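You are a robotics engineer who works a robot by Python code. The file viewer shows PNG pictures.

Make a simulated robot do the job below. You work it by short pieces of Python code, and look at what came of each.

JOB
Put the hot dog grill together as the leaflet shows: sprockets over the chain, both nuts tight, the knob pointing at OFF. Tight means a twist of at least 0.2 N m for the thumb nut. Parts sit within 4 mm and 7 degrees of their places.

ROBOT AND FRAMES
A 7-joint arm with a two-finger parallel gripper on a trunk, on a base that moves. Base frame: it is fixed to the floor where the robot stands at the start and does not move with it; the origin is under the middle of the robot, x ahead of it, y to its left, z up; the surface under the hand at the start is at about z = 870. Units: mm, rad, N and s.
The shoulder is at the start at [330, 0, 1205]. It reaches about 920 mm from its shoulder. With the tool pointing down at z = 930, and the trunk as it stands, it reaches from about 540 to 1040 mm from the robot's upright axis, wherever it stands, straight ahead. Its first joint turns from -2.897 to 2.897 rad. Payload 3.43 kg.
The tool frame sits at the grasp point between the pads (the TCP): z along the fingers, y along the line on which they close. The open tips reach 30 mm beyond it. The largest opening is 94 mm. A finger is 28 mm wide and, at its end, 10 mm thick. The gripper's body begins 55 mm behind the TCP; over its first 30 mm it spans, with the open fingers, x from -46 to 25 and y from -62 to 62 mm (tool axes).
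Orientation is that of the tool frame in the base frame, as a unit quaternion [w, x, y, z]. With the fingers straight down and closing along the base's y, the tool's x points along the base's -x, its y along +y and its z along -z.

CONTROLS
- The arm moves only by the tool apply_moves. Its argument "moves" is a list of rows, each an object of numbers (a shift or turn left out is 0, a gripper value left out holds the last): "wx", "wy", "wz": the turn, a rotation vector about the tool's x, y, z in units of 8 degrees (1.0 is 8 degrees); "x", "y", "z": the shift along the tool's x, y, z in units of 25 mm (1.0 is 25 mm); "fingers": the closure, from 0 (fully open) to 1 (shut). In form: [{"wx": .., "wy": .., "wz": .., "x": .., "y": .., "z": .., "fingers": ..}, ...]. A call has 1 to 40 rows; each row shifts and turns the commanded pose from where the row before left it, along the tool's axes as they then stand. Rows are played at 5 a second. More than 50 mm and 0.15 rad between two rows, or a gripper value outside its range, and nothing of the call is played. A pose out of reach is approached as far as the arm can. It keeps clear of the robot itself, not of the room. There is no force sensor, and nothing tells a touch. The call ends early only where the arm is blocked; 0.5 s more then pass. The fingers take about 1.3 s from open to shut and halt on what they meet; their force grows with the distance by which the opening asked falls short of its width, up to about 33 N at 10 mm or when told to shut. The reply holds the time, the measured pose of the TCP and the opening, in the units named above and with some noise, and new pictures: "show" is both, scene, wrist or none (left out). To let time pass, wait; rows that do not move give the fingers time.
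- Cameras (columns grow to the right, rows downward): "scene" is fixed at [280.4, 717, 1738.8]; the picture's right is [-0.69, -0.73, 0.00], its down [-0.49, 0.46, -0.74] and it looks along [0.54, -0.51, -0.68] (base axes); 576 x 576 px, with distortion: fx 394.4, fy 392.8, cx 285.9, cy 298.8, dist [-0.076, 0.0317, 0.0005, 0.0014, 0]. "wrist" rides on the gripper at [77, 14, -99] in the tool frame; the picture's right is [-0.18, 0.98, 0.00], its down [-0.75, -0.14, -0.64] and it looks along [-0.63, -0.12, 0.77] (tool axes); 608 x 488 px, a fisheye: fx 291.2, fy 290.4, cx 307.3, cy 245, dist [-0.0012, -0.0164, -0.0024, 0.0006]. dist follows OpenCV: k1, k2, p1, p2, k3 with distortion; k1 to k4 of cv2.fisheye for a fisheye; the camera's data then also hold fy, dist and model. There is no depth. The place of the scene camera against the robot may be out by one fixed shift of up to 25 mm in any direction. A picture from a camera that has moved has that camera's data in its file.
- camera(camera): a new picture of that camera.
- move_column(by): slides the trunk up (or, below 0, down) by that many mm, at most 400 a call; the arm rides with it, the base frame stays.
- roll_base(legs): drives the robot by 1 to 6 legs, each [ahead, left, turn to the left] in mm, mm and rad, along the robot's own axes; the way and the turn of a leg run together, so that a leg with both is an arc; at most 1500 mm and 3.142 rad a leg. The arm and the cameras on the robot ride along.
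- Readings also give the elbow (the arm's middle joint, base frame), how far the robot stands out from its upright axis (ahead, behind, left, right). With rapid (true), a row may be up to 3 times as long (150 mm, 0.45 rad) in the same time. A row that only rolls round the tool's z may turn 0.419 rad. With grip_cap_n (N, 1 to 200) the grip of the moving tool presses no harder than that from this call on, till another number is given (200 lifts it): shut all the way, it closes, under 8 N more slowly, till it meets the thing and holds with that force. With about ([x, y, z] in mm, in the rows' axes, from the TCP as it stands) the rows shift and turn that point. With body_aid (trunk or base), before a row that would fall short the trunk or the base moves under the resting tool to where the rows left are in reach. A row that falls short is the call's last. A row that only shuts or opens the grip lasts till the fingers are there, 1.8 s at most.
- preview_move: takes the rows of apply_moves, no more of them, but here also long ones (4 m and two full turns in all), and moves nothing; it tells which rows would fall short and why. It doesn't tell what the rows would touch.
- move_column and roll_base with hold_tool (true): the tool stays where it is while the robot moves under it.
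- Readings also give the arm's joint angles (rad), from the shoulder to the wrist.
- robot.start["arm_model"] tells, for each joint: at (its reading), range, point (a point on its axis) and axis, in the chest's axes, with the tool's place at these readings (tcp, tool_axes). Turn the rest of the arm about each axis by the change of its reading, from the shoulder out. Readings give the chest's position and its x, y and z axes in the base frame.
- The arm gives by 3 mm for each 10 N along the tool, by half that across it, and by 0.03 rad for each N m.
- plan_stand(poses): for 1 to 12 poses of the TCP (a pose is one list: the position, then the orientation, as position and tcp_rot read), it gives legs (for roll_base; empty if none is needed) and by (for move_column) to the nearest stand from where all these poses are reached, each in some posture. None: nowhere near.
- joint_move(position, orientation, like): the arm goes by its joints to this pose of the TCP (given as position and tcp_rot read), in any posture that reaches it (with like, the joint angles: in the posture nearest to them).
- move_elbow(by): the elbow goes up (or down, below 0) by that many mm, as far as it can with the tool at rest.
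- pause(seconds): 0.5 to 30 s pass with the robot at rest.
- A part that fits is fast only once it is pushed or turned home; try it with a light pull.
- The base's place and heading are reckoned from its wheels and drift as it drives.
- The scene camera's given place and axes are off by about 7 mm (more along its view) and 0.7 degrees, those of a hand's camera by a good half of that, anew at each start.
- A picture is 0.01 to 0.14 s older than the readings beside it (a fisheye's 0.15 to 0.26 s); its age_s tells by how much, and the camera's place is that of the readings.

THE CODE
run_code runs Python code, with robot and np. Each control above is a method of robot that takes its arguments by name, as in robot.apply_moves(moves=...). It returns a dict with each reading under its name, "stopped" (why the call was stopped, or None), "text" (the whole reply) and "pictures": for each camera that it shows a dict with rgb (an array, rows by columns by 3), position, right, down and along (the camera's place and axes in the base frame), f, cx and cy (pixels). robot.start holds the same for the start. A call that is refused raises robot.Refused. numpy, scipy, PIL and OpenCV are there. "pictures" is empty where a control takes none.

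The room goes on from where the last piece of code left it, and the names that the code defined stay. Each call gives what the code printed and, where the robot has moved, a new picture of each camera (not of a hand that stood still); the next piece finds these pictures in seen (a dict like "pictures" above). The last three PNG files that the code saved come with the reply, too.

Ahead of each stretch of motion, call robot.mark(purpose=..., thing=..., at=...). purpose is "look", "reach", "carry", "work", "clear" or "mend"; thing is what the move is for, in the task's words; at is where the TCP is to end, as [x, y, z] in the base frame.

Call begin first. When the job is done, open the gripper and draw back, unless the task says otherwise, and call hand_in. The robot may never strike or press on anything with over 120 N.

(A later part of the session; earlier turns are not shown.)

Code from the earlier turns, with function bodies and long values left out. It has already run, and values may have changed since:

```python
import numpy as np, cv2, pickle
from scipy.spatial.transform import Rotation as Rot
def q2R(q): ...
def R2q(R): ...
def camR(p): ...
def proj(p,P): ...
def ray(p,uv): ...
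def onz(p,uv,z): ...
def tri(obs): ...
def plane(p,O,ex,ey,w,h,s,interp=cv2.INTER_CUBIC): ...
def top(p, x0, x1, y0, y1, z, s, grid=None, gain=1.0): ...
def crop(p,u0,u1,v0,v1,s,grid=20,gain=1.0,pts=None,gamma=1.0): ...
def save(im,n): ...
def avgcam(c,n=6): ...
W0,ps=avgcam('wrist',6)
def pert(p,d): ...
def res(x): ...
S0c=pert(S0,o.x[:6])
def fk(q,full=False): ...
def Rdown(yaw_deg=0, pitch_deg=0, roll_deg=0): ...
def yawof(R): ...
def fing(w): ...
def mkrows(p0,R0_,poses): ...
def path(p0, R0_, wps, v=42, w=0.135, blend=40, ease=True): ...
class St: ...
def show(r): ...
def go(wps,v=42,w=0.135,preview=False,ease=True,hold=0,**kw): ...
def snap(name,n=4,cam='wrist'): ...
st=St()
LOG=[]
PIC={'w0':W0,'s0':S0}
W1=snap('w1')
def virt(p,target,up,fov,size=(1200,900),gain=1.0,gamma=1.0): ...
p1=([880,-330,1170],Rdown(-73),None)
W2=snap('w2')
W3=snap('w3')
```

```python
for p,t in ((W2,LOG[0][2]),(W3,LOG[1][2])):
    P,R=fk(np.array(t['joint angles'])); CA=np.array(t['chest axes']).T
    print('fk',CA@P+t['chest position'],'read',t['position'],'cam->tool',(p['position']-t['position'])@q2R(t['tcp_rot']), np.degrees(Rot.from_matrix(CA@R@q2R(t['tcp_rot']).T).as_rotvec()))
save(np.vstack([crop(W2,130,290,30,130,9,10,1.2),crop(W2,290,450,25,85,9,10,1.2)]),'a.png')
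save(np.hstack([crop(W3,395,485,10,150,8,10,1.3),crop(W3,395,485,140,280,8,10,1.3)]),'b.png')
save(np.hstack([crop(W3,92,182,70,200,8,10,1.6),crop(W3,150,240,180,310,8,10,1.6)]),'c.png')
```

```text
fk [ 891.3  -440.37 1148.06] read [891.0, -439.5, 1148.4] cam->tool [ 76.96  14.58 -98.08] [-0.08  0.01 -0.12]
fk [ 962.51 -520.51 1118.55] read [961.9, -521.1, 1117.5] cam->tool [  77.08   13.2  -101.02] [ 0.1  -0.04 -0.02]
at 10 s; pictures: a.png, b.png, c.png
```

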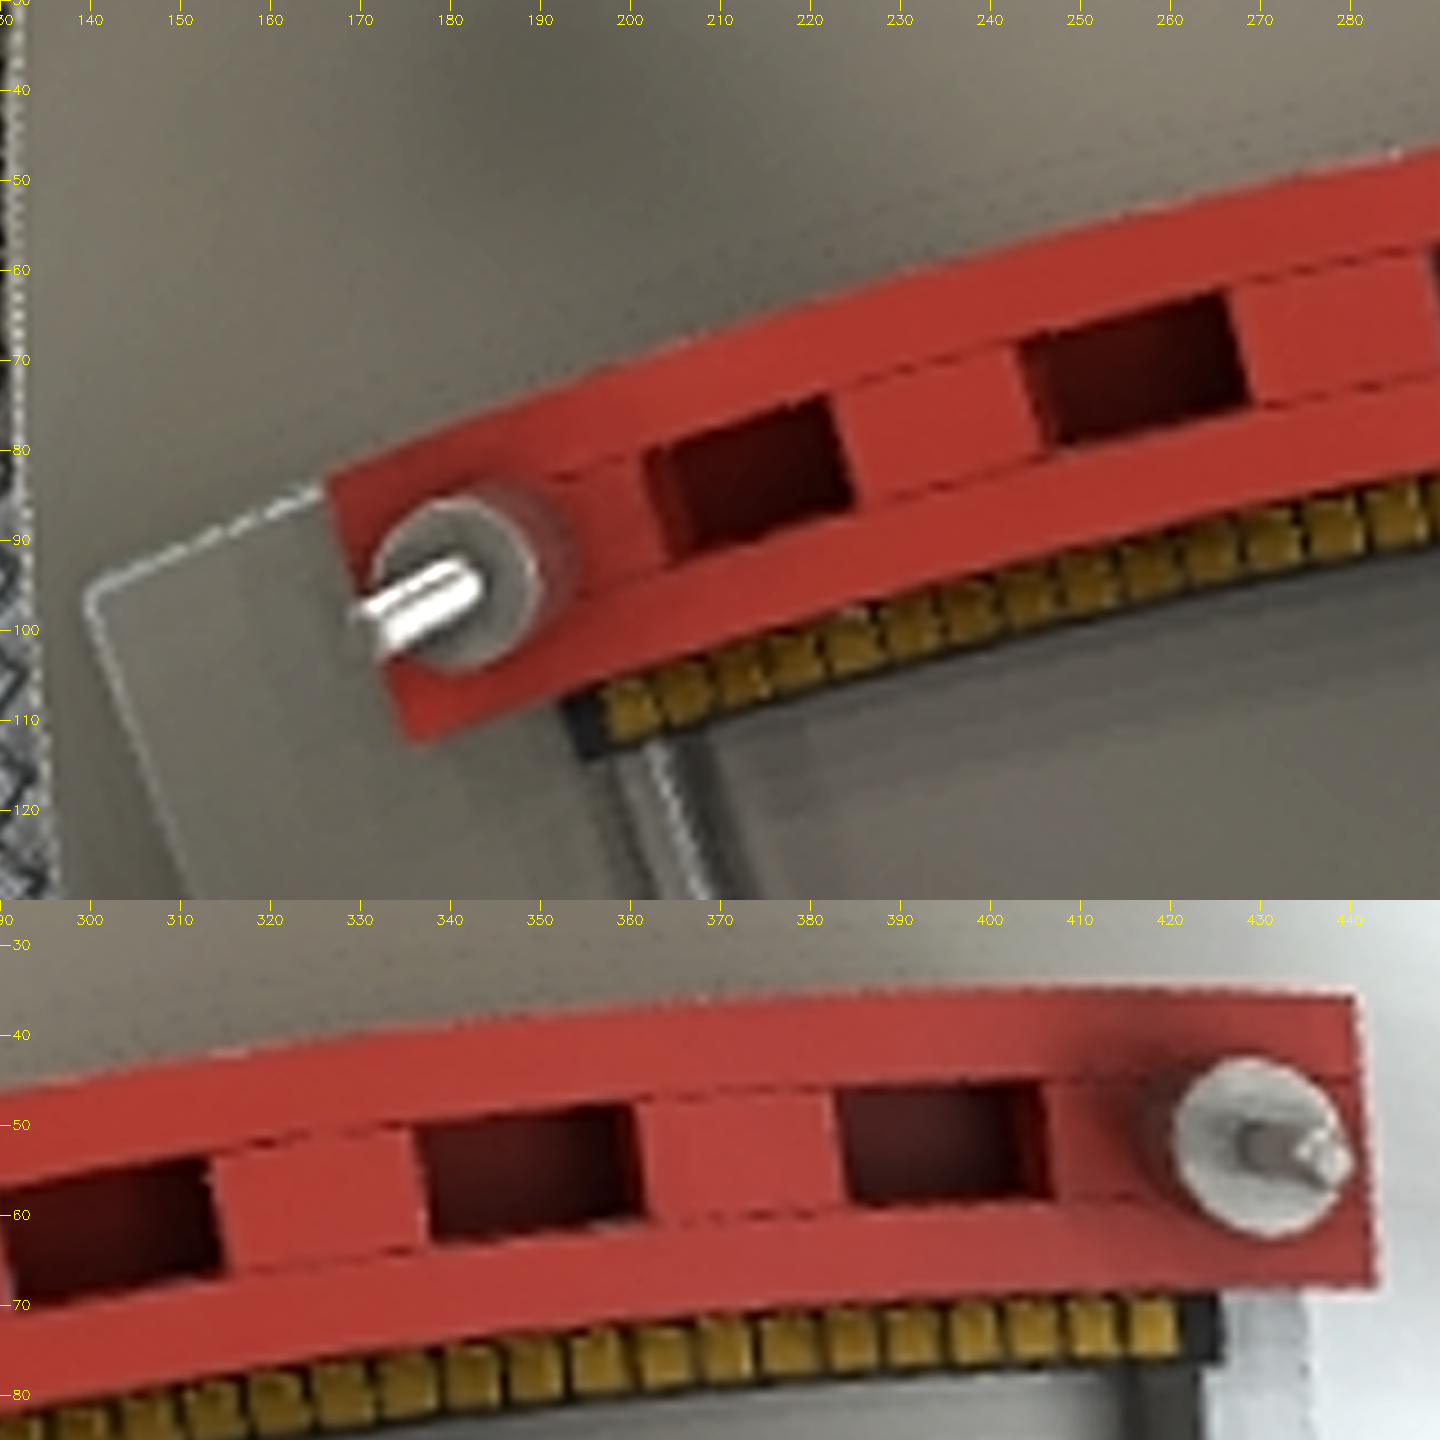

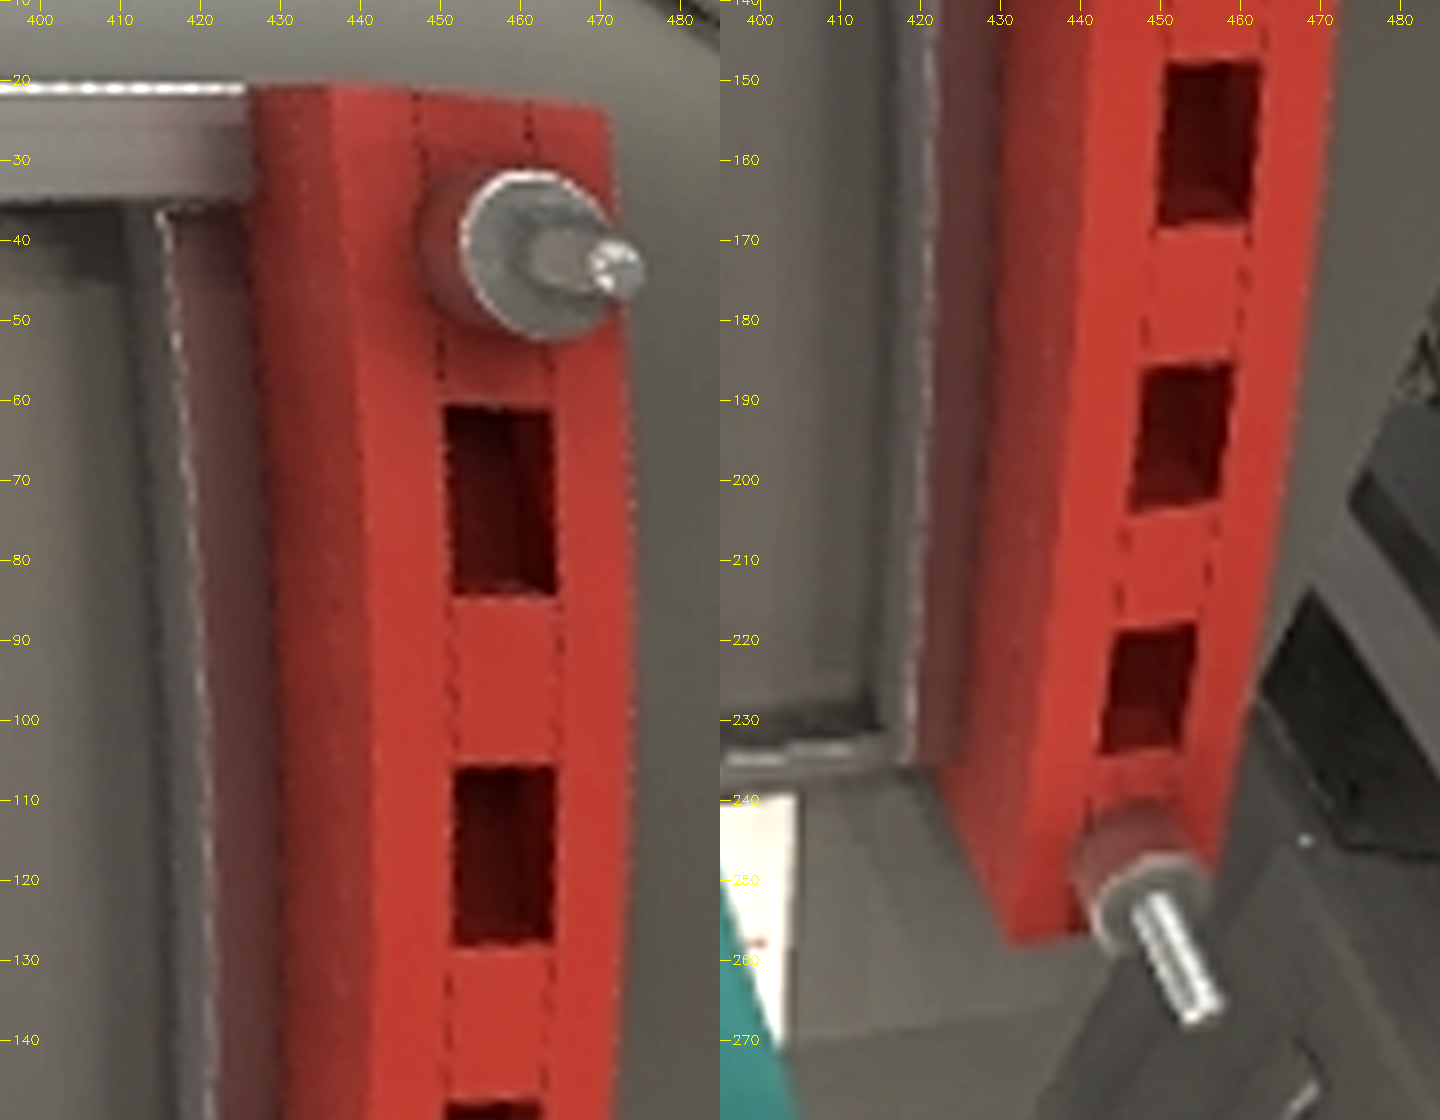

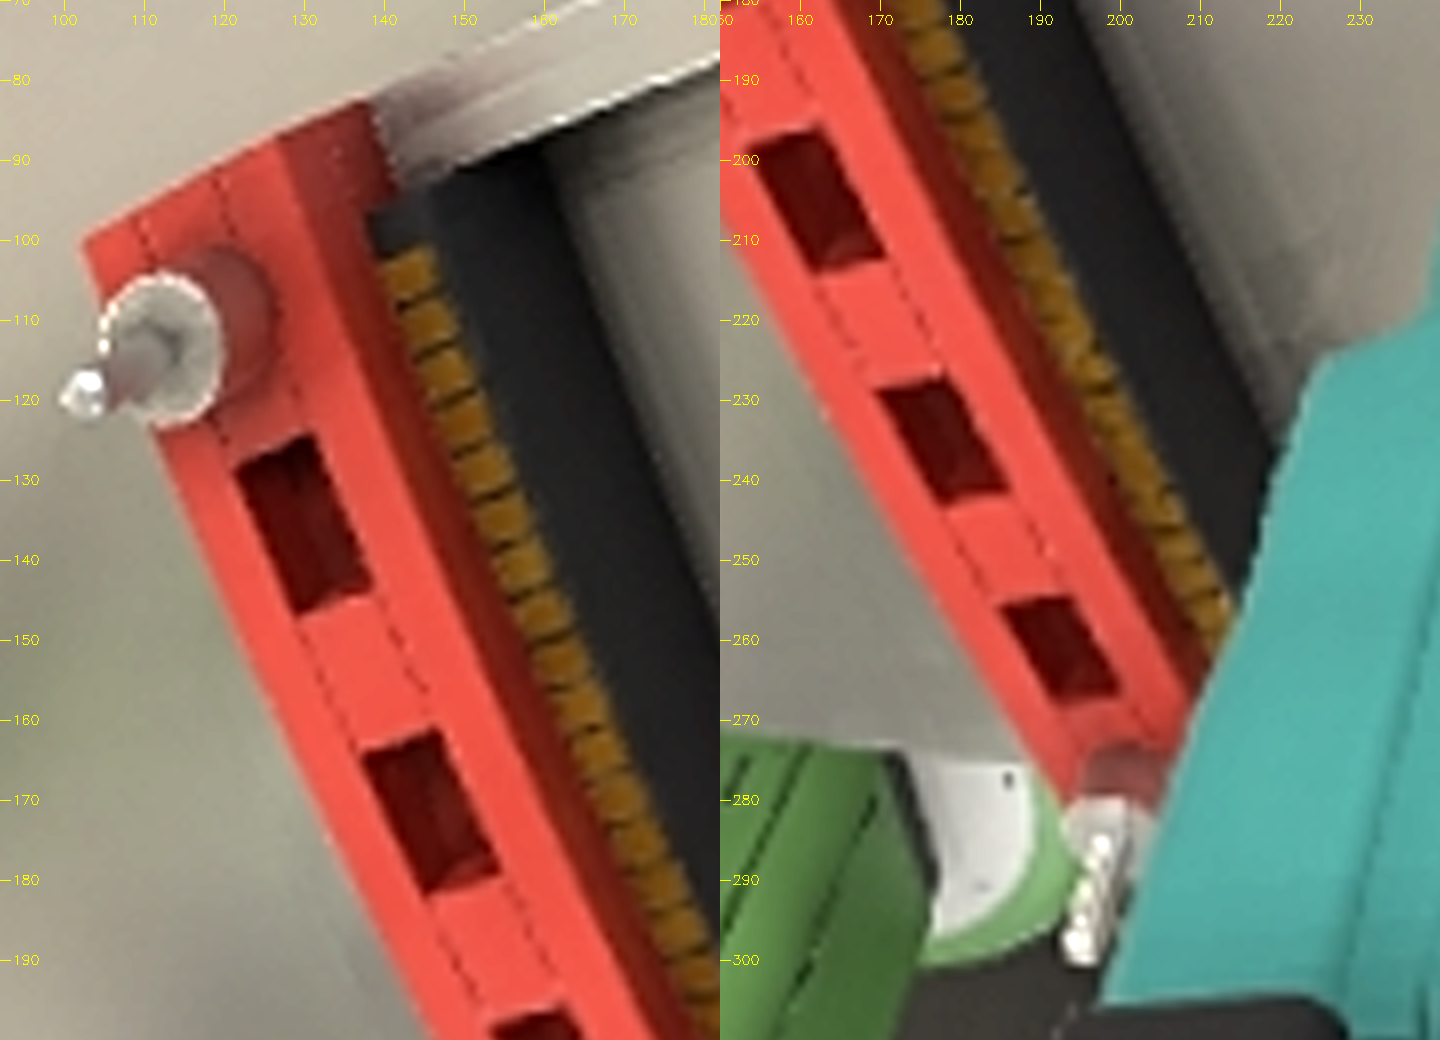

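```python
lib3=r'''
from scipy.optimize import least_squares
from scipy.ndimage import map_coordinates, gaussian_filter1d
HE_t=np.array([77.,14.,-99.])
def orth(M):
    U,S,Vt=np.linalg.svd(M); return U@Vt
def rv2R(v): return cv2.Rodrigues(np.radians(np.array(v,float)))[0]
def Rz(a):
    c,s=np.cos(np.radians(a)),np.sin(np.radians(a)); return np.array([[c,-s,0],[s,c,0],[0,0,1.]])
def toolpose(p):
    t=p['read']; P,R=fk(np.array(t['joint angles'])); CA=orth(np.array(t['chest axes']).T)
    P1=CA@P+t['chest position']; R1=CA@orth(R)
    P2=np.array(t['position']); R2=q2R(t['tcp_rot'])
    R3=orth(camR(p).T)@HE_R.T
    Rm=orth(R1+R2+R3); P3=p['position']-Rm@HE_t
    return (P1+P2+P3)/3,Rm
def mkcam(p,Pt,Rt,he):
    q={k:p[k] for k in('rgb','f','fy','cx','cy','dist','model')}
    Rc=Rt@rv2R(he[3:6])@HE_R
    q['position']=Pt+Rt@(HE_t+he[:3]); q['right'],q['down'],q['along']=Rc.T
    q['tool']=(Pt,Rt)
    return q
def seg(A,B,n=5,m=0.15):
    A=np.array(A,float);B=np.array(B,float); s=np.linspace(m,1-m,n)[:,None]
    d=(B-A)/np.linalg.norm(B-A)
    return np.hstack([A+(B-A)*s,np.tile(d,(n,1))])
def circ(C,r,angs):
    a=np.radians(np.array(angs,float)); z=np.zeros_like(a)
    return np.stack([C[0]+r*np.cos(a),C[1]+r*np.sin(a),C[2]+z,-np.sin(a),np.cos(a),z],1)
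def xf(E,R,t):
    E=np.asarray(E,float)
    if E.shape[-1]==3: return E@R.T+t
    return np.hstack([E[:,:3]@R.T+t,E[:,3:]@R.T])
def greenmask(rgb):
    a=rgb.astype(float); m=((a[...,1]>a[...,0]*1.35+6)&(a[...,1]>a[...,2]*0.92)).astype(np.uint8)
    m=cv2.morphologyEx(m,cv2.MORPH_OPEN,np.ones((3,3),np.uint8))
    m=cv2.morphologyEx(m,cv2.MORPH_CLOSE,np.ones((5,5),np.uint8))
    return m
def okmask(p,d=5):
    if p['model']!='fisheye': return np.ones(p['rgb'].shape[:2],bool)
    m=greenmask(p['rgb'])
    cv2.fillPoly(m,[np.array([[112,388],[128,322],[300,313],[400,302],[486,285],[520,300],[560,488],[80,488]])],1)
    yy,xx=np.mgrid[:488,:608]; m[np.hypot(xx-307.3,yy-245)>296]=1
    m[:2]=1;m[:,:2]=1;m[:,-2:]=1
    return cv2.dilate(m,np.ones((d,d),np.uint8))==0
def edges(cam,E,rng=3.0,thr=8,pol=None,mask=None,ch=None):
    # returns measured points, normals, ok.  normal = image tangent turned by +90 deg
    uv=proj(cam,E[:,:3]); t=proj(cam,E[:,:3]+0.2*E[:,3:6])-uv; t/=np.linalg.norm(t,axis=1,keepdims=True)+1e-12
    n=np.stack([-t[:,1],t[:,0]],1); s=np.arange(-rng-1.5,rng+1.51,0.25)
    prof=0; img=cam['rgb'].astype(np.float32) if ch is None else ch(cam['rgb'].astype(np.float32))
    for o in(-0.8,0,0.8):
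        q=(uv[:,None]+s[None,:,None]*n[:,None]+o*t[:,None]).astype(np.float32)
        prof=prof+cv2.remap(img,q[...,0],q[...,1],cv2.INTER_CUBIC).reshape(len(uv),len(s),-1)/3
    g=gaussian_filter1d(prof,2.0,axis=1,order=1,mode='nearest')*4
    G=np.linalg.norm(g,axis=2)/np.sqrt(g.shape[2])
    if pol is not None:
        G=G*((g.mean(2)*np.reshape(pol,(-1,1)))>=0)
    Wt=np.exp(-0.5*(s/(rng*1.0))**2)*(np.abs(s)<=rng)
    ismax=np.zeros_like(G,bool); ismax[:,1:-1]=(G[:,1:-1]>=G[:,:-2])&(G[:,1:-1]>=G[:,2:])
    k=np.argmax(G*Wt*ismax,1); k=np.clip(k,1,len(s)-2); i=np.arange(len(k))
    a,b,c=G[i,k-1],G[i,k],G[i,k+1]; off=s[k]+0.25*np.clip(0.5*(a-c)/(a-2*b+c-1e-9),-1,1)
    m=uv+off[:,None]*n; ok=(b>thr)&ismax[i,k]&(np.abs(off)<=rng)
    H,W=cam['rgb'].shape[:2]; ok&=(uv[:,0]>3)&(uv[:,0]<W-4)&(uv[:,1]>3)&(uv[:,1]<H-4)
    if mask is not None: ok&=mask[np.clip(m[:,1].round().astype(int),0,H-1),np.clip(m[:,0].round().astype(int),0,W-1)]
    return m,n,ok
def solve(par,sig,fun,loss='soft_l1',cov=False,prior=None):
    # par: dict of floats/arrays; sig: dict name-> prior sigma (array or float; inf = free). Names not in sig are fixed.
    keys=list(sig); sh=[np.shape(par[k]) for k in keys]; sz=[int(np.prod(s)) for s in sh]
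    x0=np.concatenate([np.ravel(par[k]) for k in keys]).astype(float)
    xp=np.concatenate([np.ravel((prior or {}).get(k,par[k])) for k in keys]).astype(float)
    S=np.concatenate([np.broadcast_to(sig[k],s).ravel() if s else [sig[k]] for k,s in zip(keys,sh)]).astype(float)
    def un(x):
        d=dict(par);i=0
        for k,s,n in zip(keys,sh,sz):
            d[k]=x[i:i+n].reshape(s) if s else float(x[i]); i+=n
        return d
    def f(dx):
        x=x0+dx; r=fun(un(x))
        if loss: r=np.sign(r)*np.sqrt(2*np.log1p(r*r/2))*1.0 if loss=='cauchy' else np.sign(r)*np.sqrt(2*(np.sqrt(1+r*r)-1))
        return np.r_[r,(x-xp)/S]
    def jac(dx):
        f0=f(dx); J=np.empty((len(f0),len(dx)))
        for i in range(len(dx)):
            d=dx.copy(); d[i]+=1e-3; J[:,i]=(f(d)-f0)/1e-3
        return J
    o=least_squares(f,np.zeros_like(x0),jac=jac,method='lm',x_scale=1.0,max_nfev=30,xtol=1e-5,ftol=1e-6)
    out=un(x0+o.x)
    if cov:
        C=np.linalg.pinv(o.jac.T@o.jac); sd=un(np.sqrt(np.diag(C))); return out,{k:sd[k] for k in keys}
    return out
def draw(im,cam,polys,u0,v0,s,col=(0,255,0)):
    for P in polys:
        P=np.asarray(P,float)
        if P.ndim==1 or len(P)==1:
            q=(proj(cam,P.reshape(3))-[u0,v0])*s; cv2.drawMarker(im,(int(round(q[0])),int(round(q[1]))),col,cv2.MARKER_CROSS,8,1); continue
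        D=np.vstack([np.linspace(P[i],P[i+1],max(2,int(np.linalg.norm(P[i+1]-P[i])/6)+2)) for i in range(len(P)-1)])
        q=((proj(cam,D)-[u0,v0])*s*16).round().astype(np.int32)
        cv2.polylines(im,[q],False,col,1,cv2.LINE_AA,4)
    return im
def over(cam,polys,box,s,gain=1.2,col=(0,255,0),gamma=1.0,grid=10):
    im=crop(cam,*box,s,grid,gain,gamma=gamma); return draw(im,cam,polys,box[0],box[2],s,col)
def rect(x0,x1,y0,y1,z): return np.array([[x0,y0,z],[x1,y0,z],[x1,y1,z],[x0,y1,z],[x0,y0,z]],float)
def ring(C,r,n=24): return circ(C,r,np.linspace(0,360,n+1))[:,:3]
'''
open('lib3.py','w').write(lib3); exec(lib3)
W0['read']={k:v for k,v in robot.start.items() if k!='pictures'}; W0['stand']=0
HE_R=orth(sum(q2R(p['read']['tcp_rot']).T@camR(p).T for p in (W0,W1,W2,W3)))
print(np.round(HE_R.T,4).tolist())
for n in ('w0','w1','w2','w3'): PIC[n]['tp']=toolpose(PIC[n])
c2=mkcam(W2,*W2['tp'],np.zeros(6)); c3=mkcam(W3,*W3['tp'],np.zeros(6))
M={'L1':((213.3,83),(192.5,261.3)),'L3':((302.3,62),(162,205.3)),'L5':((394.8,52),(130,135.7)),'R1':((285,297),(448.6,226.3)),'R3':((341.5,290.7),(456,158)),'R5':((399,282.6),(457.6,72.7)),
'bossLb':((430,52.4),(112.4,114)),'tipLb':((437.3,53.6),(102.3,119.3)),'bossLf':((180.8,95),(198.5,284.8)),'tipLf':((171.5,100),(195,298)),'wallLb_out':((440.4,35.7),(102.2,100.3)),'wallLb_in':((443,67.8),(126.8,87.3)),
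'chain_b':((425.8,76.3),(146,93.3)),'wallRf_in':((250.5,292),(431.2,258.2))}
for k,(a,b) in M.items(): print(k,*tri([(c2,a),(c3,b)]))
```

```text
[[-0.1838, 0.983, 0.0007], [-0.7538, -0.1405, -0.6419], [-0.6309, -0.1185, 0.7668]]
L1 [ 802.73 -402.41  982.9 ] [[0.5, -0.5], [0.4, 0.4]]
L3 [ 880.24 -379.06  983.92] [[0.4, -0.3], [0.3, 0.3]]
L5 [ 957.6  -355.37  984.28] [[0.3, -0.2], [0.2, 0.2]]
R1 [ 887.83 -681.58  982.44] [[-0.2, 0.3], [-0.2, -0.3]]
R3 [ 964.9  -658.83  982.27] [[0.0, -0.0], [0.0, 0.0]]
R5 [1043.03 -635.48  982.18] [[-0.0, 0.0], [-0.0, -0.0]]
bossLb [ 984.37 -347.25  997.37] [[0.1, -0.0], [0.1, 0.1]]
tipLb [ 984.57 -347.04 1012.91] [[0.3, -0.1], [0.2, 0.2]]
bossLf [ 776.64 -410.23  996.47] [[1.0, -1.2], [0.7, 0.9]]
tipLf [ 775.92 -410.72 1016.21] [[0.8, -0.9], [0.5, 0.7]]
wallLb_out [ 996.25 -326.86  984.67] [[0.1, -0.0], [0.0, 0.0]]
wallLb_in [1005.36 -357.37  984.74] [[-0.1, 0.0], [-0.1, -0.1]]
chain_b [ 995.43 -370.96  973.07] [[0.0, -0.0], [0.0, 0.0]]
wallRf_in [ 838.24 -680.75  979.69] [[-0.2, 0.3], [-0.3, -0.4]]
at 10 s; pictures: none, as the robot has not moved
```

```python
G=dict(g=np.array([922.7,-518.9,983.,16.8]),pitch=40.4,hy=146.,pa=11.,pb=6.2,ww=15.8,wl=121.,sx=108.5,bh=13.,br=8.)
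def gT(P): return Rz(P['g'][3]),P['g'][:3]
def grill_edges(P,pockets=None,walls=True,boss=False):
    E=[];tag=[]
    for s,sn in((1,'L'),(-1,'R')):
        y=s*P['hy']
        for i in range(5):
            x=(i-2)*P['pitch']; r=rect(x-P['pa'],x+P['pa'],y-P['pb'],y+P['pb'],0)
            for j in range(4):
                e=seg(r[j],r[j+1],4 if j%2==0 else 3,0.2 if j%2==0 else 0.28); E.append(e); tag+=['%s%d'%(sn,i+1)]*len(e)
        for k,nm in((1,'o'),(-1,'i')):
            e=seg([-95,y+s*k*P['ww'],0],[95,y+s*k*P['ww'],0],14,0); E.append(e); tag+=['w%s%s'%(sn,nm)]*len(e)
        for k,nm in((1,'b'),(-1,'f')):
            e=seg([k*P['wl'],y-13,0],[k*P['wl'],y+13,0],6,0); E.append(e); tag+=['e%s%s'%(sn,nm)]*len(e)
            e=circ([k*P['sx'],y,P['bh']],P['br'],np.arange(0,360,22.5)); E.append(e); tag+=['b%s%s'%(sn,nm)]*len(e)
    R,t=gT(P); return xf(np.vstack(E),R,t),np.array(tag)
def grill_polys(P):
    R,t=gT(P); L=[]
    for s in(1,-1):
        y=s*P['hy']
        for i in range(5):
            x=(i-2)*P['pitch']; L.append(rect(x-P['pa'],x+P['pa'],y-P['pb'],y+P['pb'],0))
        L.append(rect(-P['wl'],P['wl'],y-P['ww'],y+P['ww'],0))
        for k in(1,-1): L.append(ring([k*P['sx'],y,P['bh']],P['br']))
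    return [xf(l,R,t) for l in L]
def vcam(n,P):
    p=PIC[n]; Pt,Rt=p['tp']; d=P.get('d_'+n,np.zeros(6)); 
    Pt=Pt+d[:3]; Rt=rv2R(d[3:])@Rt
    so=P.get('so%d'%p['stand'])
    if so is not None:
        c=np.array([900,0,0.]); Pt=Rz(so[2])@(Pt-c)+c+[so[0],so[1],0]; Rt=Rz(so[2])@Rt
    return mkcam(p,Pt,Rt,P['he'])
P=dict(G); P['he']=np.zeros(6); P['so0']=np.zeros(3)
pk=['L%d'%i for i in range(1,6)]+['R%d'%i for i in range(1,6)]
USE={'w2':pk+['wLi','wLo','eLb','eLf','bLb','bLf','wRo'],'w3':pk+['wLo','wRo','wLi','wRi','eLb','eRb','bLb','bRb']}
for n in ('w0','w1','w2','w3'): P['d_'+n]=np.zeros(6); PIC[n]['mask']=okmask(PIC[n])
DS=np.array([.45,.45,.45,.05,.05,.05]); HS=np.array([2.5,2.5,2.5,.3,.3,.3])
pri={k:np.zeros(6) for k in P if k[:2] in('d_','he')}; pri['so0']=np.zeros(3)
for it in range(3):
    E,tag=grill_edges(P); obs={}
    for n in USE:
        m,nn,ok=edges(vcam(n,P),E,2.0 if it else 2.5,6,mask=PIC[n]['mask']); ok&=np.isin(tag,USE[n]); obs[n]=(m[ok],nn[ok],ok)
    def fun(P):
        E,_=grill_edges(P)
        return np.concatenate([((proj(vcam(n,P),E[ok,:3])-m)*nn).sum(1)/0.4 for n,(m,nn,ok) in obs.items()])
    sig={k:np.inf for k in G}; sig.update({'he':HS,'d_w2':DS,'d_w3':DS})
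    P,sd=solve(P,sig,fun,'cauchy',True,pri); r=fun(P)*0.4; print(len(r),np.median(np.abs(r)),r.std())
for k in sig: print(k,np.round(P[k],2),np.round(sd[k],2))
for n in('w0','w1'):
    c=vcam(n,P); R,t=gT(P); print(n,proj(c,xf([[-2*P['pitch'],P['hy'],0],[2*P['pitch'],P['hy'],0],[2*P['pitch'],-P['hy'],0]],R,t)))
save(over(vcam('w3',P),grill_polys(P),(90,490,10,310),3.6),'a.png')
```

```text
451 0.11432637432620091 0.3434636784684065
452 0.12595995999340837 0.2892921160249071
452 0.12306716170235196 0.2959537321804285
g [ 922.9  -518.84  985.62   17.03] [0.65 0.5  4.13 0.29]
pitch 40.4 0.54
hy 145.76 1.94
pa 10.46 0.15
pb 6.47 0.09
ww 16.05 0.22
wl 119.59 1.6
sx 109.05 1.45
bh 12.24 0.26
br 9.11 0.13
he [ 1.8   1.92 -0.    0.31 -0.52 -0.03] [2.01 1.04 2.5  0.06 0.05 0.29]
d_w2 [ 0.01  0.06 -0.25  0.02  0.05  0.01] [0.45 0.45 0.38 0.04 0.05 0.04]
d_w3 [ 0.02 -0.03  0.26 -0.05  0.04 -0.01] [0.45 0.45 0.38 0.05 0.04 0.04]
w0 [[ 81.65 251.33]
 [129.44 296.28]
 [ 85.31 317.81]]
w1 [[ 21.34 147.52]
 [ 61.88 203.36]
 [ 29.45 251.83]]
at 10 s; pictures: a.png
```

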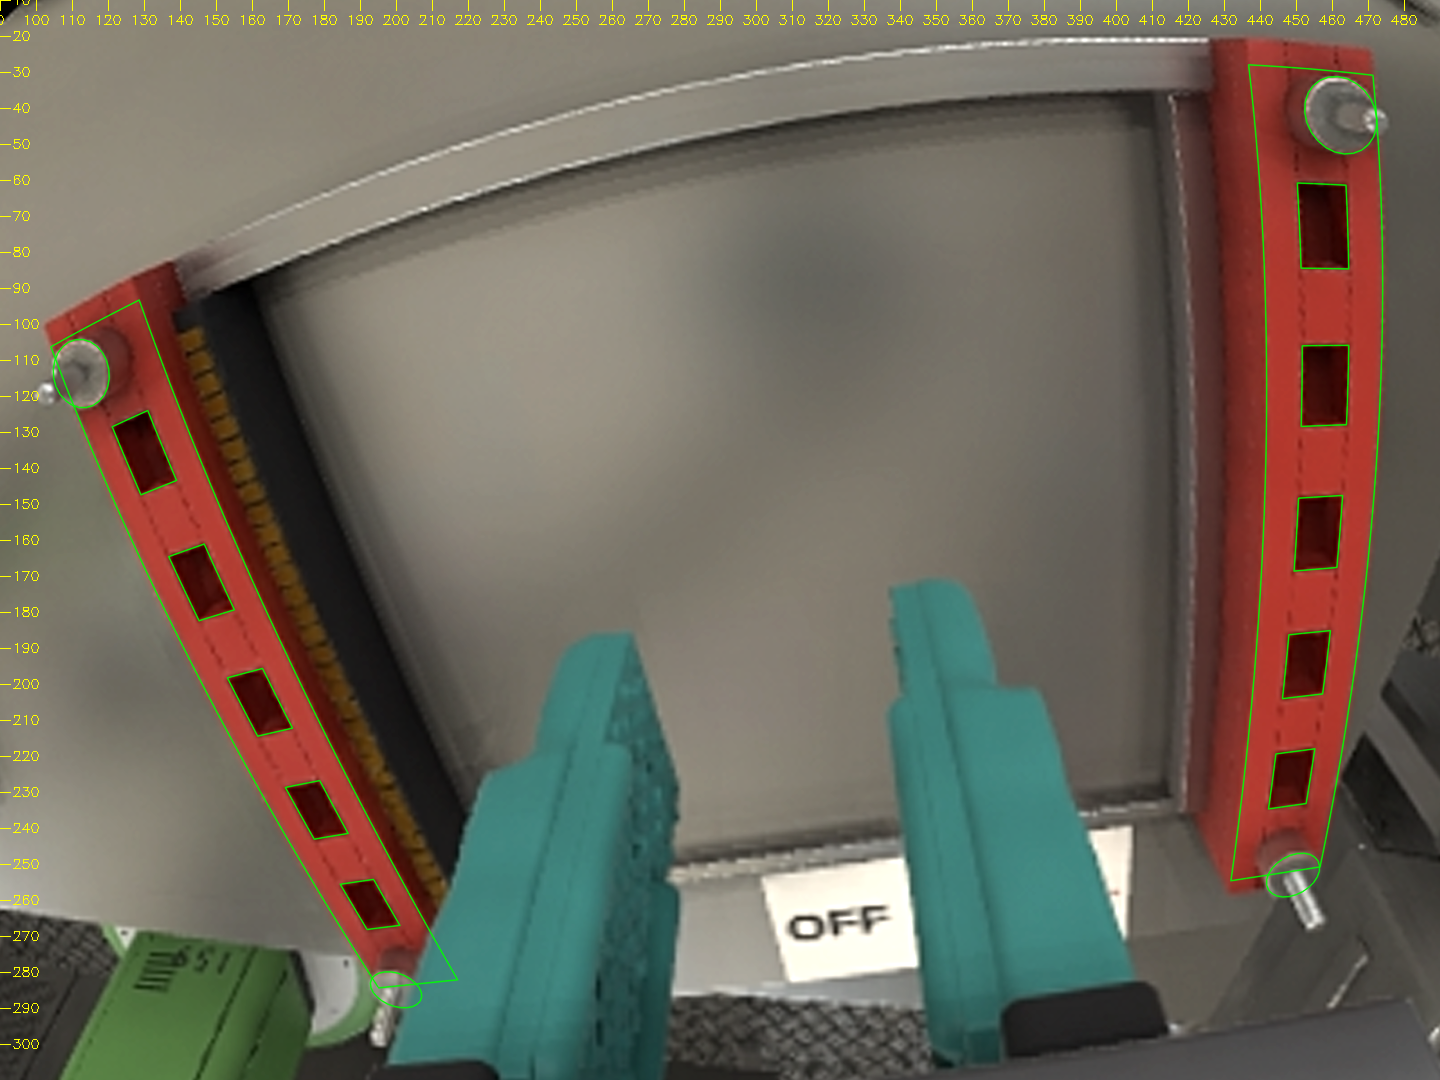

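```python
def toolcam(p,he): return mkcam(p,np.zeros(3),np.eye(3),he)
def fingerpolys(w):
    L=[]
    for s in(1,-1):
        y=s*w/2
        L.append(np.array([[14,y,-45],[14,y,30],[-14,y,30],[-14,y,-45]])); L.append(np.array([[14,y,30],[14,y+s*10,30]]))
    return L
a=over(toolcam(W2,P['he']),fingerpolys(94),(120,240,185,335),6,1.8,(255,0,0)); b=over(toolcam(W2,P['he']),fingerpolys(94),(390,510,155,305),6,1.8,(255,0,0))
save(np.hstack([a,b]),'a.png')
save(over(toolcam(W3,P['he']),fingerpolys(33.8),(185,425,160,325),6,1.3,(255,0,0)),'b.png')
```

```text
at 10 s; pictures: a.png, b.png
```

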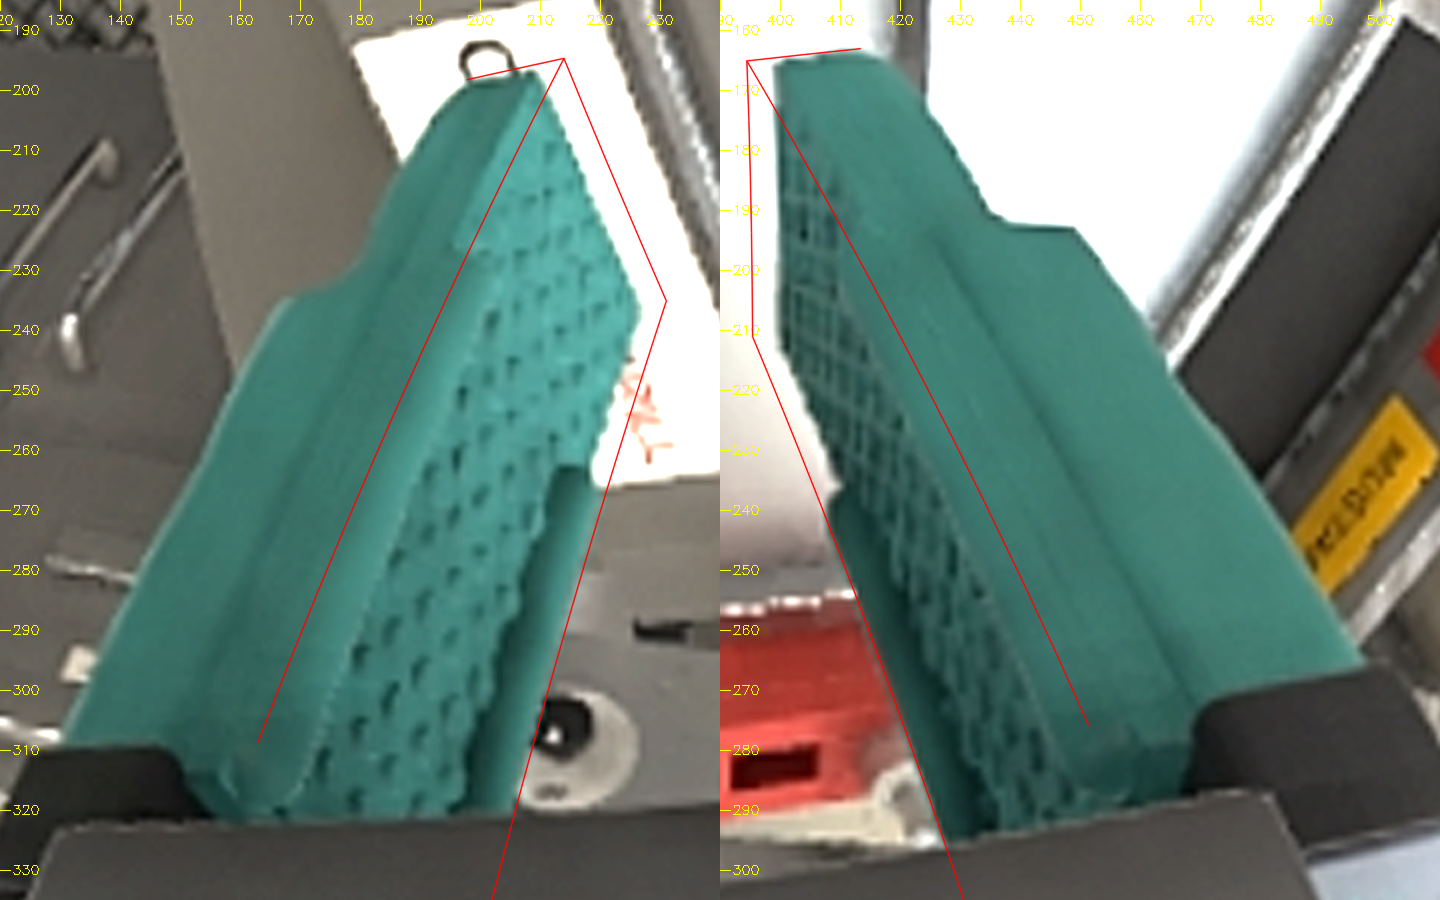

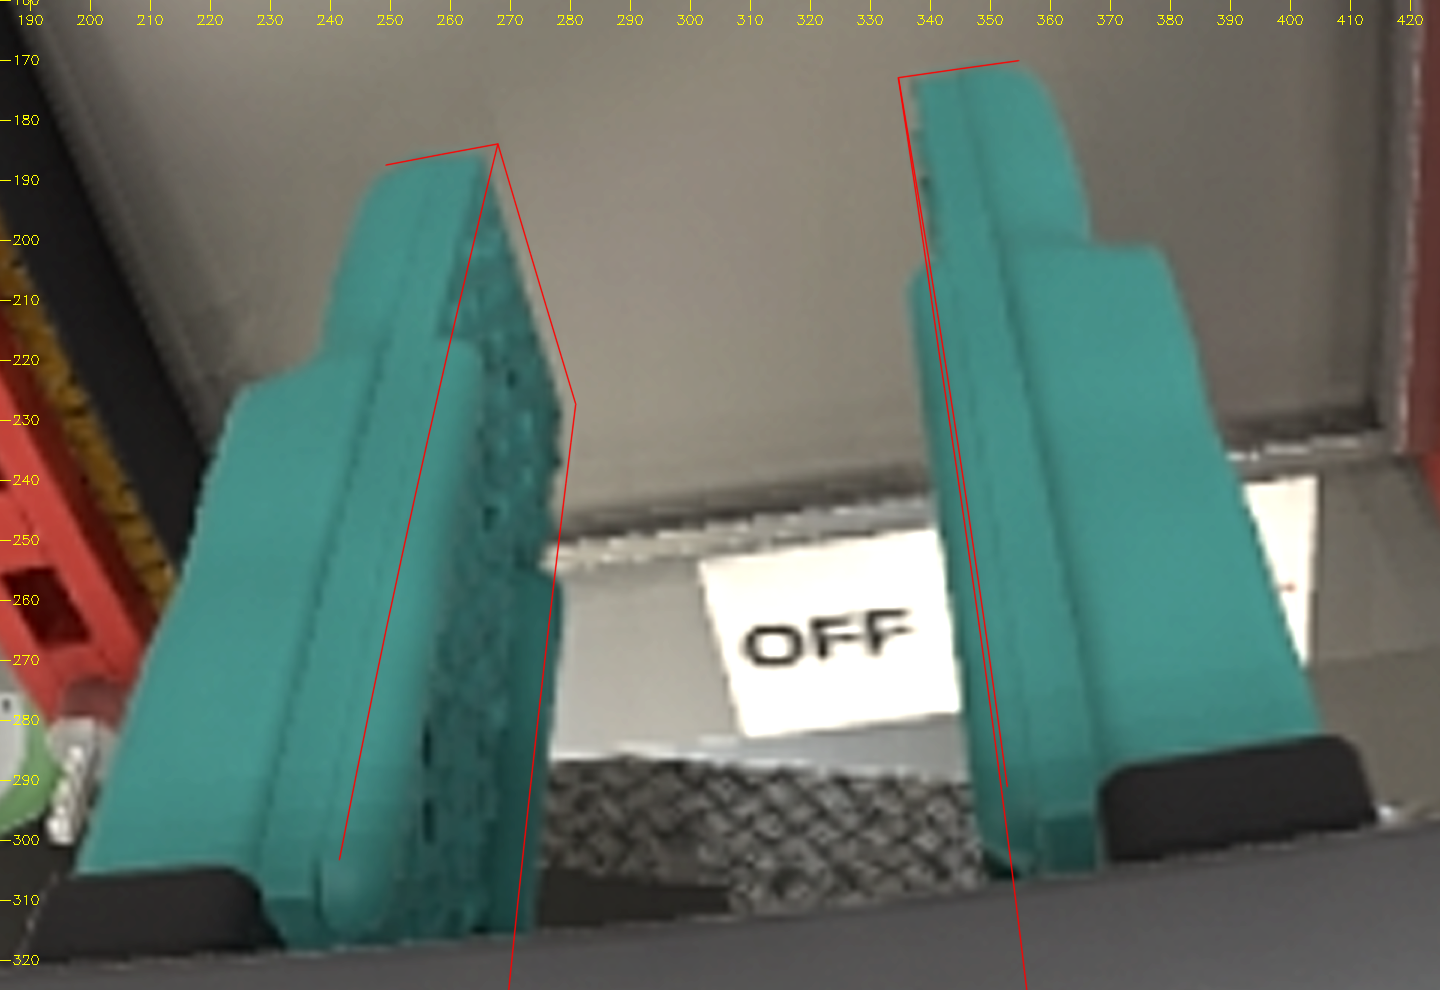

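```python
FP={'tip':[(399.2,165.6),(336.7,173.5),(209.7,197),(265.8,185.8)],'step':[(449.3,192.8),(378.5,201.3),(166.5,235),(225,224.5)],'mount':[(469.5,273),(368.5,289.5),(148.5,310.5),(226,305.5)],
    'tipfar':[(400,212.5),None,(226.6,237),(278.7,229.5)],'railfar':[(408,238),None,(218.3,263),(278.5,256)]}
P['fp']=np.array([[14,1,30],[14,17,5],[14,8,-45],[-14,1,30],[-14,0,5.]]); P['wo']=np.array([94,33.8]); P['wl']=125.
def fres(P):
    c=toolcam(W2,P['he']); r=[]
    for X,(k,o) in zip(P['fp'],FP.items()):
        for uv,s,w in zip(o,(1,1,-1,-1),(0,1,0,1)):
            if uv: r+=list((proj(c,[X[0],s*(X[1]+P['wo'][w]/2),X[2]])-uv)/0.7)
    return np.array(r)
Q,sd=solve(P,{'fp':np.inf,'he':HS},fres,None,True,{'he':np.zeros(6)}); print(Q['he'],sd['he']); print(Q['fp'],fres(Q))
Q,sd=solve(P,{'fp':np.inf},fres,None,True); print(Q['fp'],fres(Q))
```

```text
[ 0.    1.3  -0.    0.28 -0.   -0.05] [2.5  0.37 2.5  0.13 0.3  0.13]
[[ 15.65   0.33  24.6 ]
 [ 15.45  14.53  -3.63]
 [ 15.98   3.7  -47.5 ]
 [-11.11   0.38  24.26]
 [ -7.68  -2.35  -0.9 ]] [-0.18  0.29  0.09  0.46 -0.1  -0.36 -0.24 -0.35  0.16 -0.43 -0.05 -0.25  0.12  0.51  0.2   0.18  0.37  0.38  0.16  0.32 -0.23 -0.63  0.54 -0.3  -0.14 -0.41  0.11  0.65
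 -0.12 -0.18 -0.55 -0.22  0.12  0.86 -0.59 -0.45]
[[ 15.2    0.92  26.25]
 [ 15.25  15.38  -2.46]
 [ 16.14   4.39 -47.09]
 [-12.1    1.    25.75]
 [ -8.45  -1.75   0.24]] [-1.66  0.45  0.13  0.46 -0.04 -0.36 -1.72 -0.07 -1.46 -0.24 -0.02 -0.24  0.19  0.5  -1.44  0.47 -1.97  0.85  0.2   0.31 -0.14 -0.69 -1.87 -0.15 -1.43 -0.23  0.19  0.63
 -1.48  0.03 -2.07  0.01  0.25  0.83 -2.23 -0.23]
at 10 s; pictures: none, as the robot has not moved
```

```python
def fres2(P):
    f=P['fp']; return np.r_[fres(P),(f[0,2]-30)/0.7,(f[3,2]-30)/0.7,(f[0,0]+f[3,0])/0.7,(P['wo'][0]-94)/0.3,(P['wo'][1]-33.8)/0.3]
MAN={'w0':[(0,1,(78,250)),(2,1,(102,273)),(4,1,(125.5,295)),(4,-1,(83,316.5)),(2,-1,(64,300.5))],'w1':[(0,1,(20,148.7)),(2,1,(38.5,175.5)),(4,1,(60,203.7)),(4,-1,(28.7,251.7)),(2,-1,(12,231.7))]}
USE['w0']=pk; USE['w1']=pk
for it in range(4):
    E,tag=grill_edges(P); obs={}
    for n in USE:
        if it==0 and n in MAN: continue
        mk=PIC[n]['mask'] if n not in MAN else None
        m,nn,ok=edges(vcam(n,P),E,1.5,6,mask=mk); ok&=np.isin(tag,USE[n]); obs[n]=(m[ok],nn[ok],ok)
    def fun(P):
        E,_=grill_edges(P); R,t=gT(P)
        r=[((proj(vcam(n,P),E[ok,:3])-m)*nn).sum(1)/(0.4 if n not in MAN else 0.8) for n,(m,nn,ok) in obs.items()]
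        if it==0:
            for n in MAN: r.append((proj(vcam(n,P),xf([[(i-2)*P['pitch'],s*P['hy'],0] for i,s,_ in MAN[n]],R,t))-[a[2] for a in MAN[n]]).ravel()/1.0)
        return np.concatenate(r+[fres2(P)])
    sig={k:np.inf for k in G}; sig.update({'he':HS,'d_w2':DS,'d_w3':DS,'d_w1':DS,'d_w0':DS,'so0':np.array([4,4,.4]),'fp':np.inf,'wo':np.inf})
    P,sd=solve(P,sig,fun,'cauchy' if it else 'soft_l1',True,pri); r=fun(P)*0.4; print(len(r),np.median(np.abs(r)),r.std())
for k in sig: print(k,np.round(P[k],2).tolist(),np.round(sd[k],2).tolist())
print(fres2(P))
def gview(n,P,x0,x1,y0,y1,z,s,gain=1.3,grid=20):
    R,t=gT(P); c=vcam(n,P) if isinstance(n,str) else n
    q=dict(c); q['position']=R.T@(c['position']-t)
    for k in('right','down','along'): q[k]=R.T@c[k]
    return top(q,x0,x1,y0,y1,z,s,grid,gain)
save(gview('w2',P,-190,140,-175,175,-38,3.5),'a.png'); save(gview('w3',P,-190,140,-175,175,-38,3.5),'b.png')
```

```text
524 0.11874317105229266 0.2182718452789822
765 0.07536684523002406 0.17352736600463345
765 0.07538990447071106 0.17602347331958132
765 0.07408273913709974 0.17585977450642964
g [922.49, -518.79, 984.3, 17.01] [0.38, 0.42, 0.96, 0.08]
pitch 39.85 0.09
hy 143.75 0.32
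pa 10.32 0.05
pb 6.38 0.04
ww 15.84 0.06
wl 124.3 0.29
sx 107.53 0.25
bh 12.34 0.2
br 9.02 0.06
he [-0.33, 1.54, 4.58, 0.32, -0.48, 0.0] [0.47, 0.17, 0.91, 0.04, 0.05, 0.07]
d_w2 [0.05, -0.09, -0.29, 0.03, 0.06, 0.02] [0.37, 0.37, 0.32, 0.04, 0.04, 0.04]
d_w3 [0.01, 0.04, 0.36, -0.05, 0.05, -0.0] [0.4, 0.39, 0.31, 0.04, 0.04, 0.04]
d_w1 [-0.12, 0.04, -0.07, 0.0, 0.0, -0.03] [0.43, 0.44, 0.42, 0.04, 0.05, 0.04]
d_w0 [0.07, 0.04, 0.01, 0.01, -0.01, 0.01] [0.45, 0.45, 0.43, 0.04, 0.05, 0.05]
so0 [5.91, 2.88, 0.12] [1.42, 1.52, 0.13]
fp [[13.73, 0.62, 29.78], [13.98, 14.79, 0.95], [14.82, 3.95, -43.1], [-13.75, 0.93, 29.85], [-9.22, -2.22, 3.36]] [[0.43, 0.31, 0.68], [0.7, 0.49, 1.15], [0.63, 0.33, 0.9], [0.52, 0.39, 0.67], [1.43, 0.68, 1.73]]
wo [94.14, 33.66] [0.3, 0.3]
[-0.26  0.2   0.38  0.37  0.24 -0.39 -0.3  -0.33  0.1  -0.5  -0.09 -0.28  0.17  0.59  0.07  0.25  0.14  0.39  0.11  0.3  -0.14 -0.63  0.22 -0.28  0.07 -0.5   0.65  0.59
 -0.32 -0.15 -0.59 -0.16  0.1   0.97 -0.65 -0.35 -0.32 -0.21 -0.03  0.46 -0.46]
at 10 s; pictures: a.png, b.png
```

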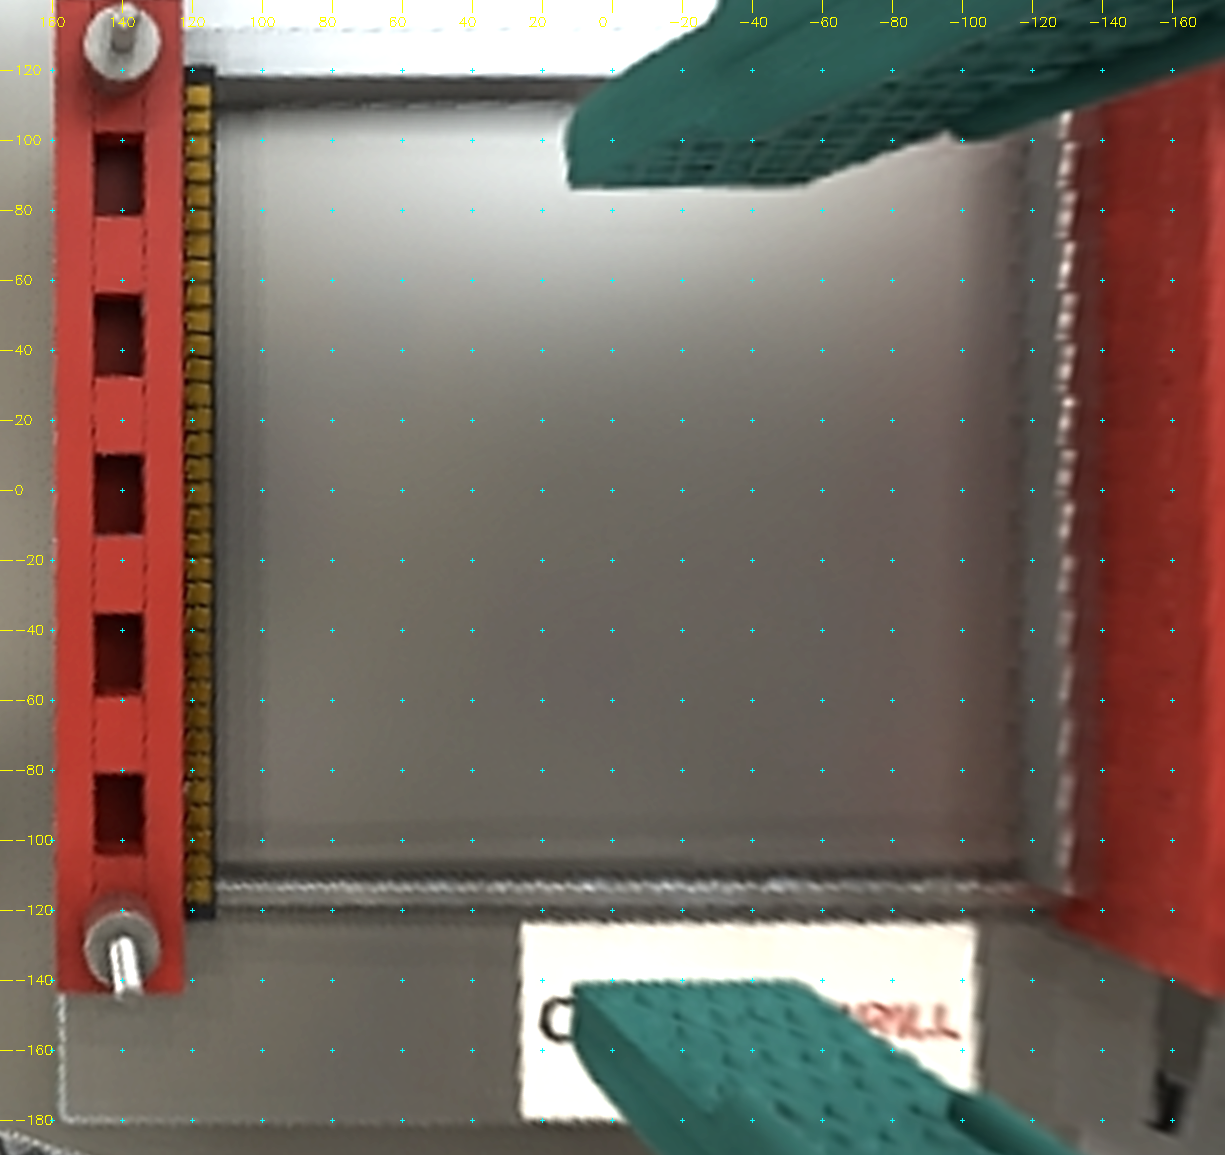

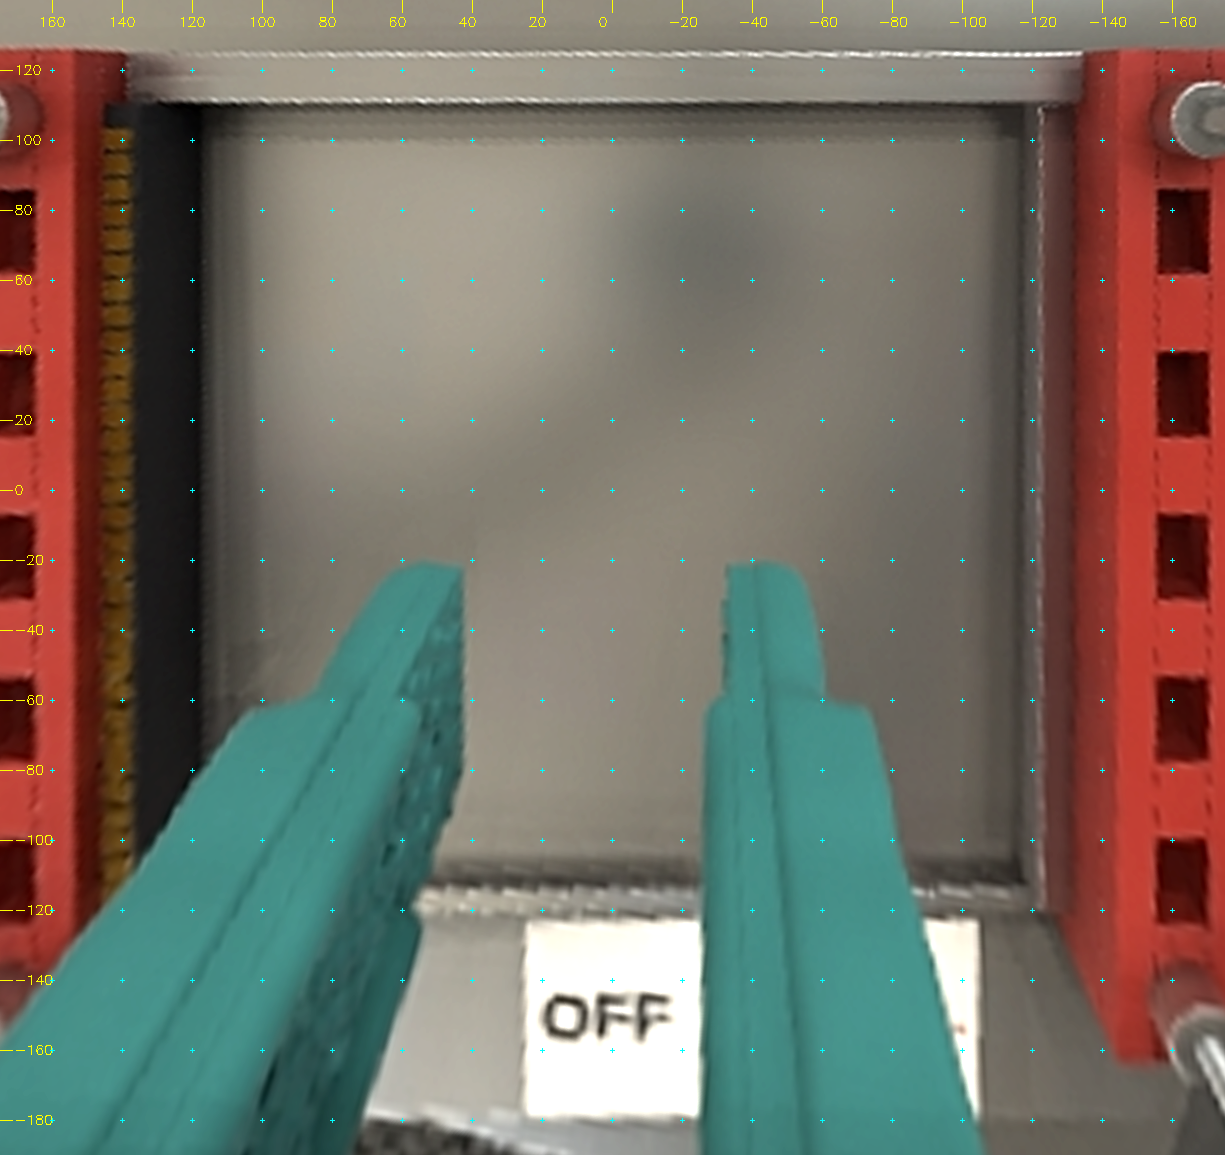

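```python
S1=snap('s1',3,'scene'); S1c=dict(S0c); S1c['rgb']=S1['rgb']
S0s=dict(S0c); S0s['position']=S0c['position']+[276,11,0]
for n,a,b in [('bracket low far',(429.5,313),(315,248)),('bracket low near',(477,342),(348,267.5)),('head low',(416,265.5),(299.5,209)),('head top',(406.5,237),(290.5,182))]:
    print(n,*tri([(S0s,a),(S1c,b)]))
c0=vcam('w0',P); c1=vcam('w1',P)
save(np.hstack([crop(W0,470,560,90,240,8,10,1.1),crop(W1,470,560,0,150,8,10,1.1)]),'a.png')
save(top(c1,780,1080,230,660,885,3.4,20,1.1),'b.png')
```

```text
bracket low far [ 733.18  221.46 1231.9 ] [[0.3, -0.4], [-0.2, 0.4]]
bracket low near [ 639.27  224.38 1234.48] [[0.5, -0.7], [-0.3, 0.6]]
head low [ 785.51  217.79 1305.84] [[-0.4, 0.8], [0.3, -0.7]]
head top [ 815.54  217.7  1353.51] [[0.4, -0.7], [-0.2, 0.6]]
at 10 s; pictures: a.png, b.png
```

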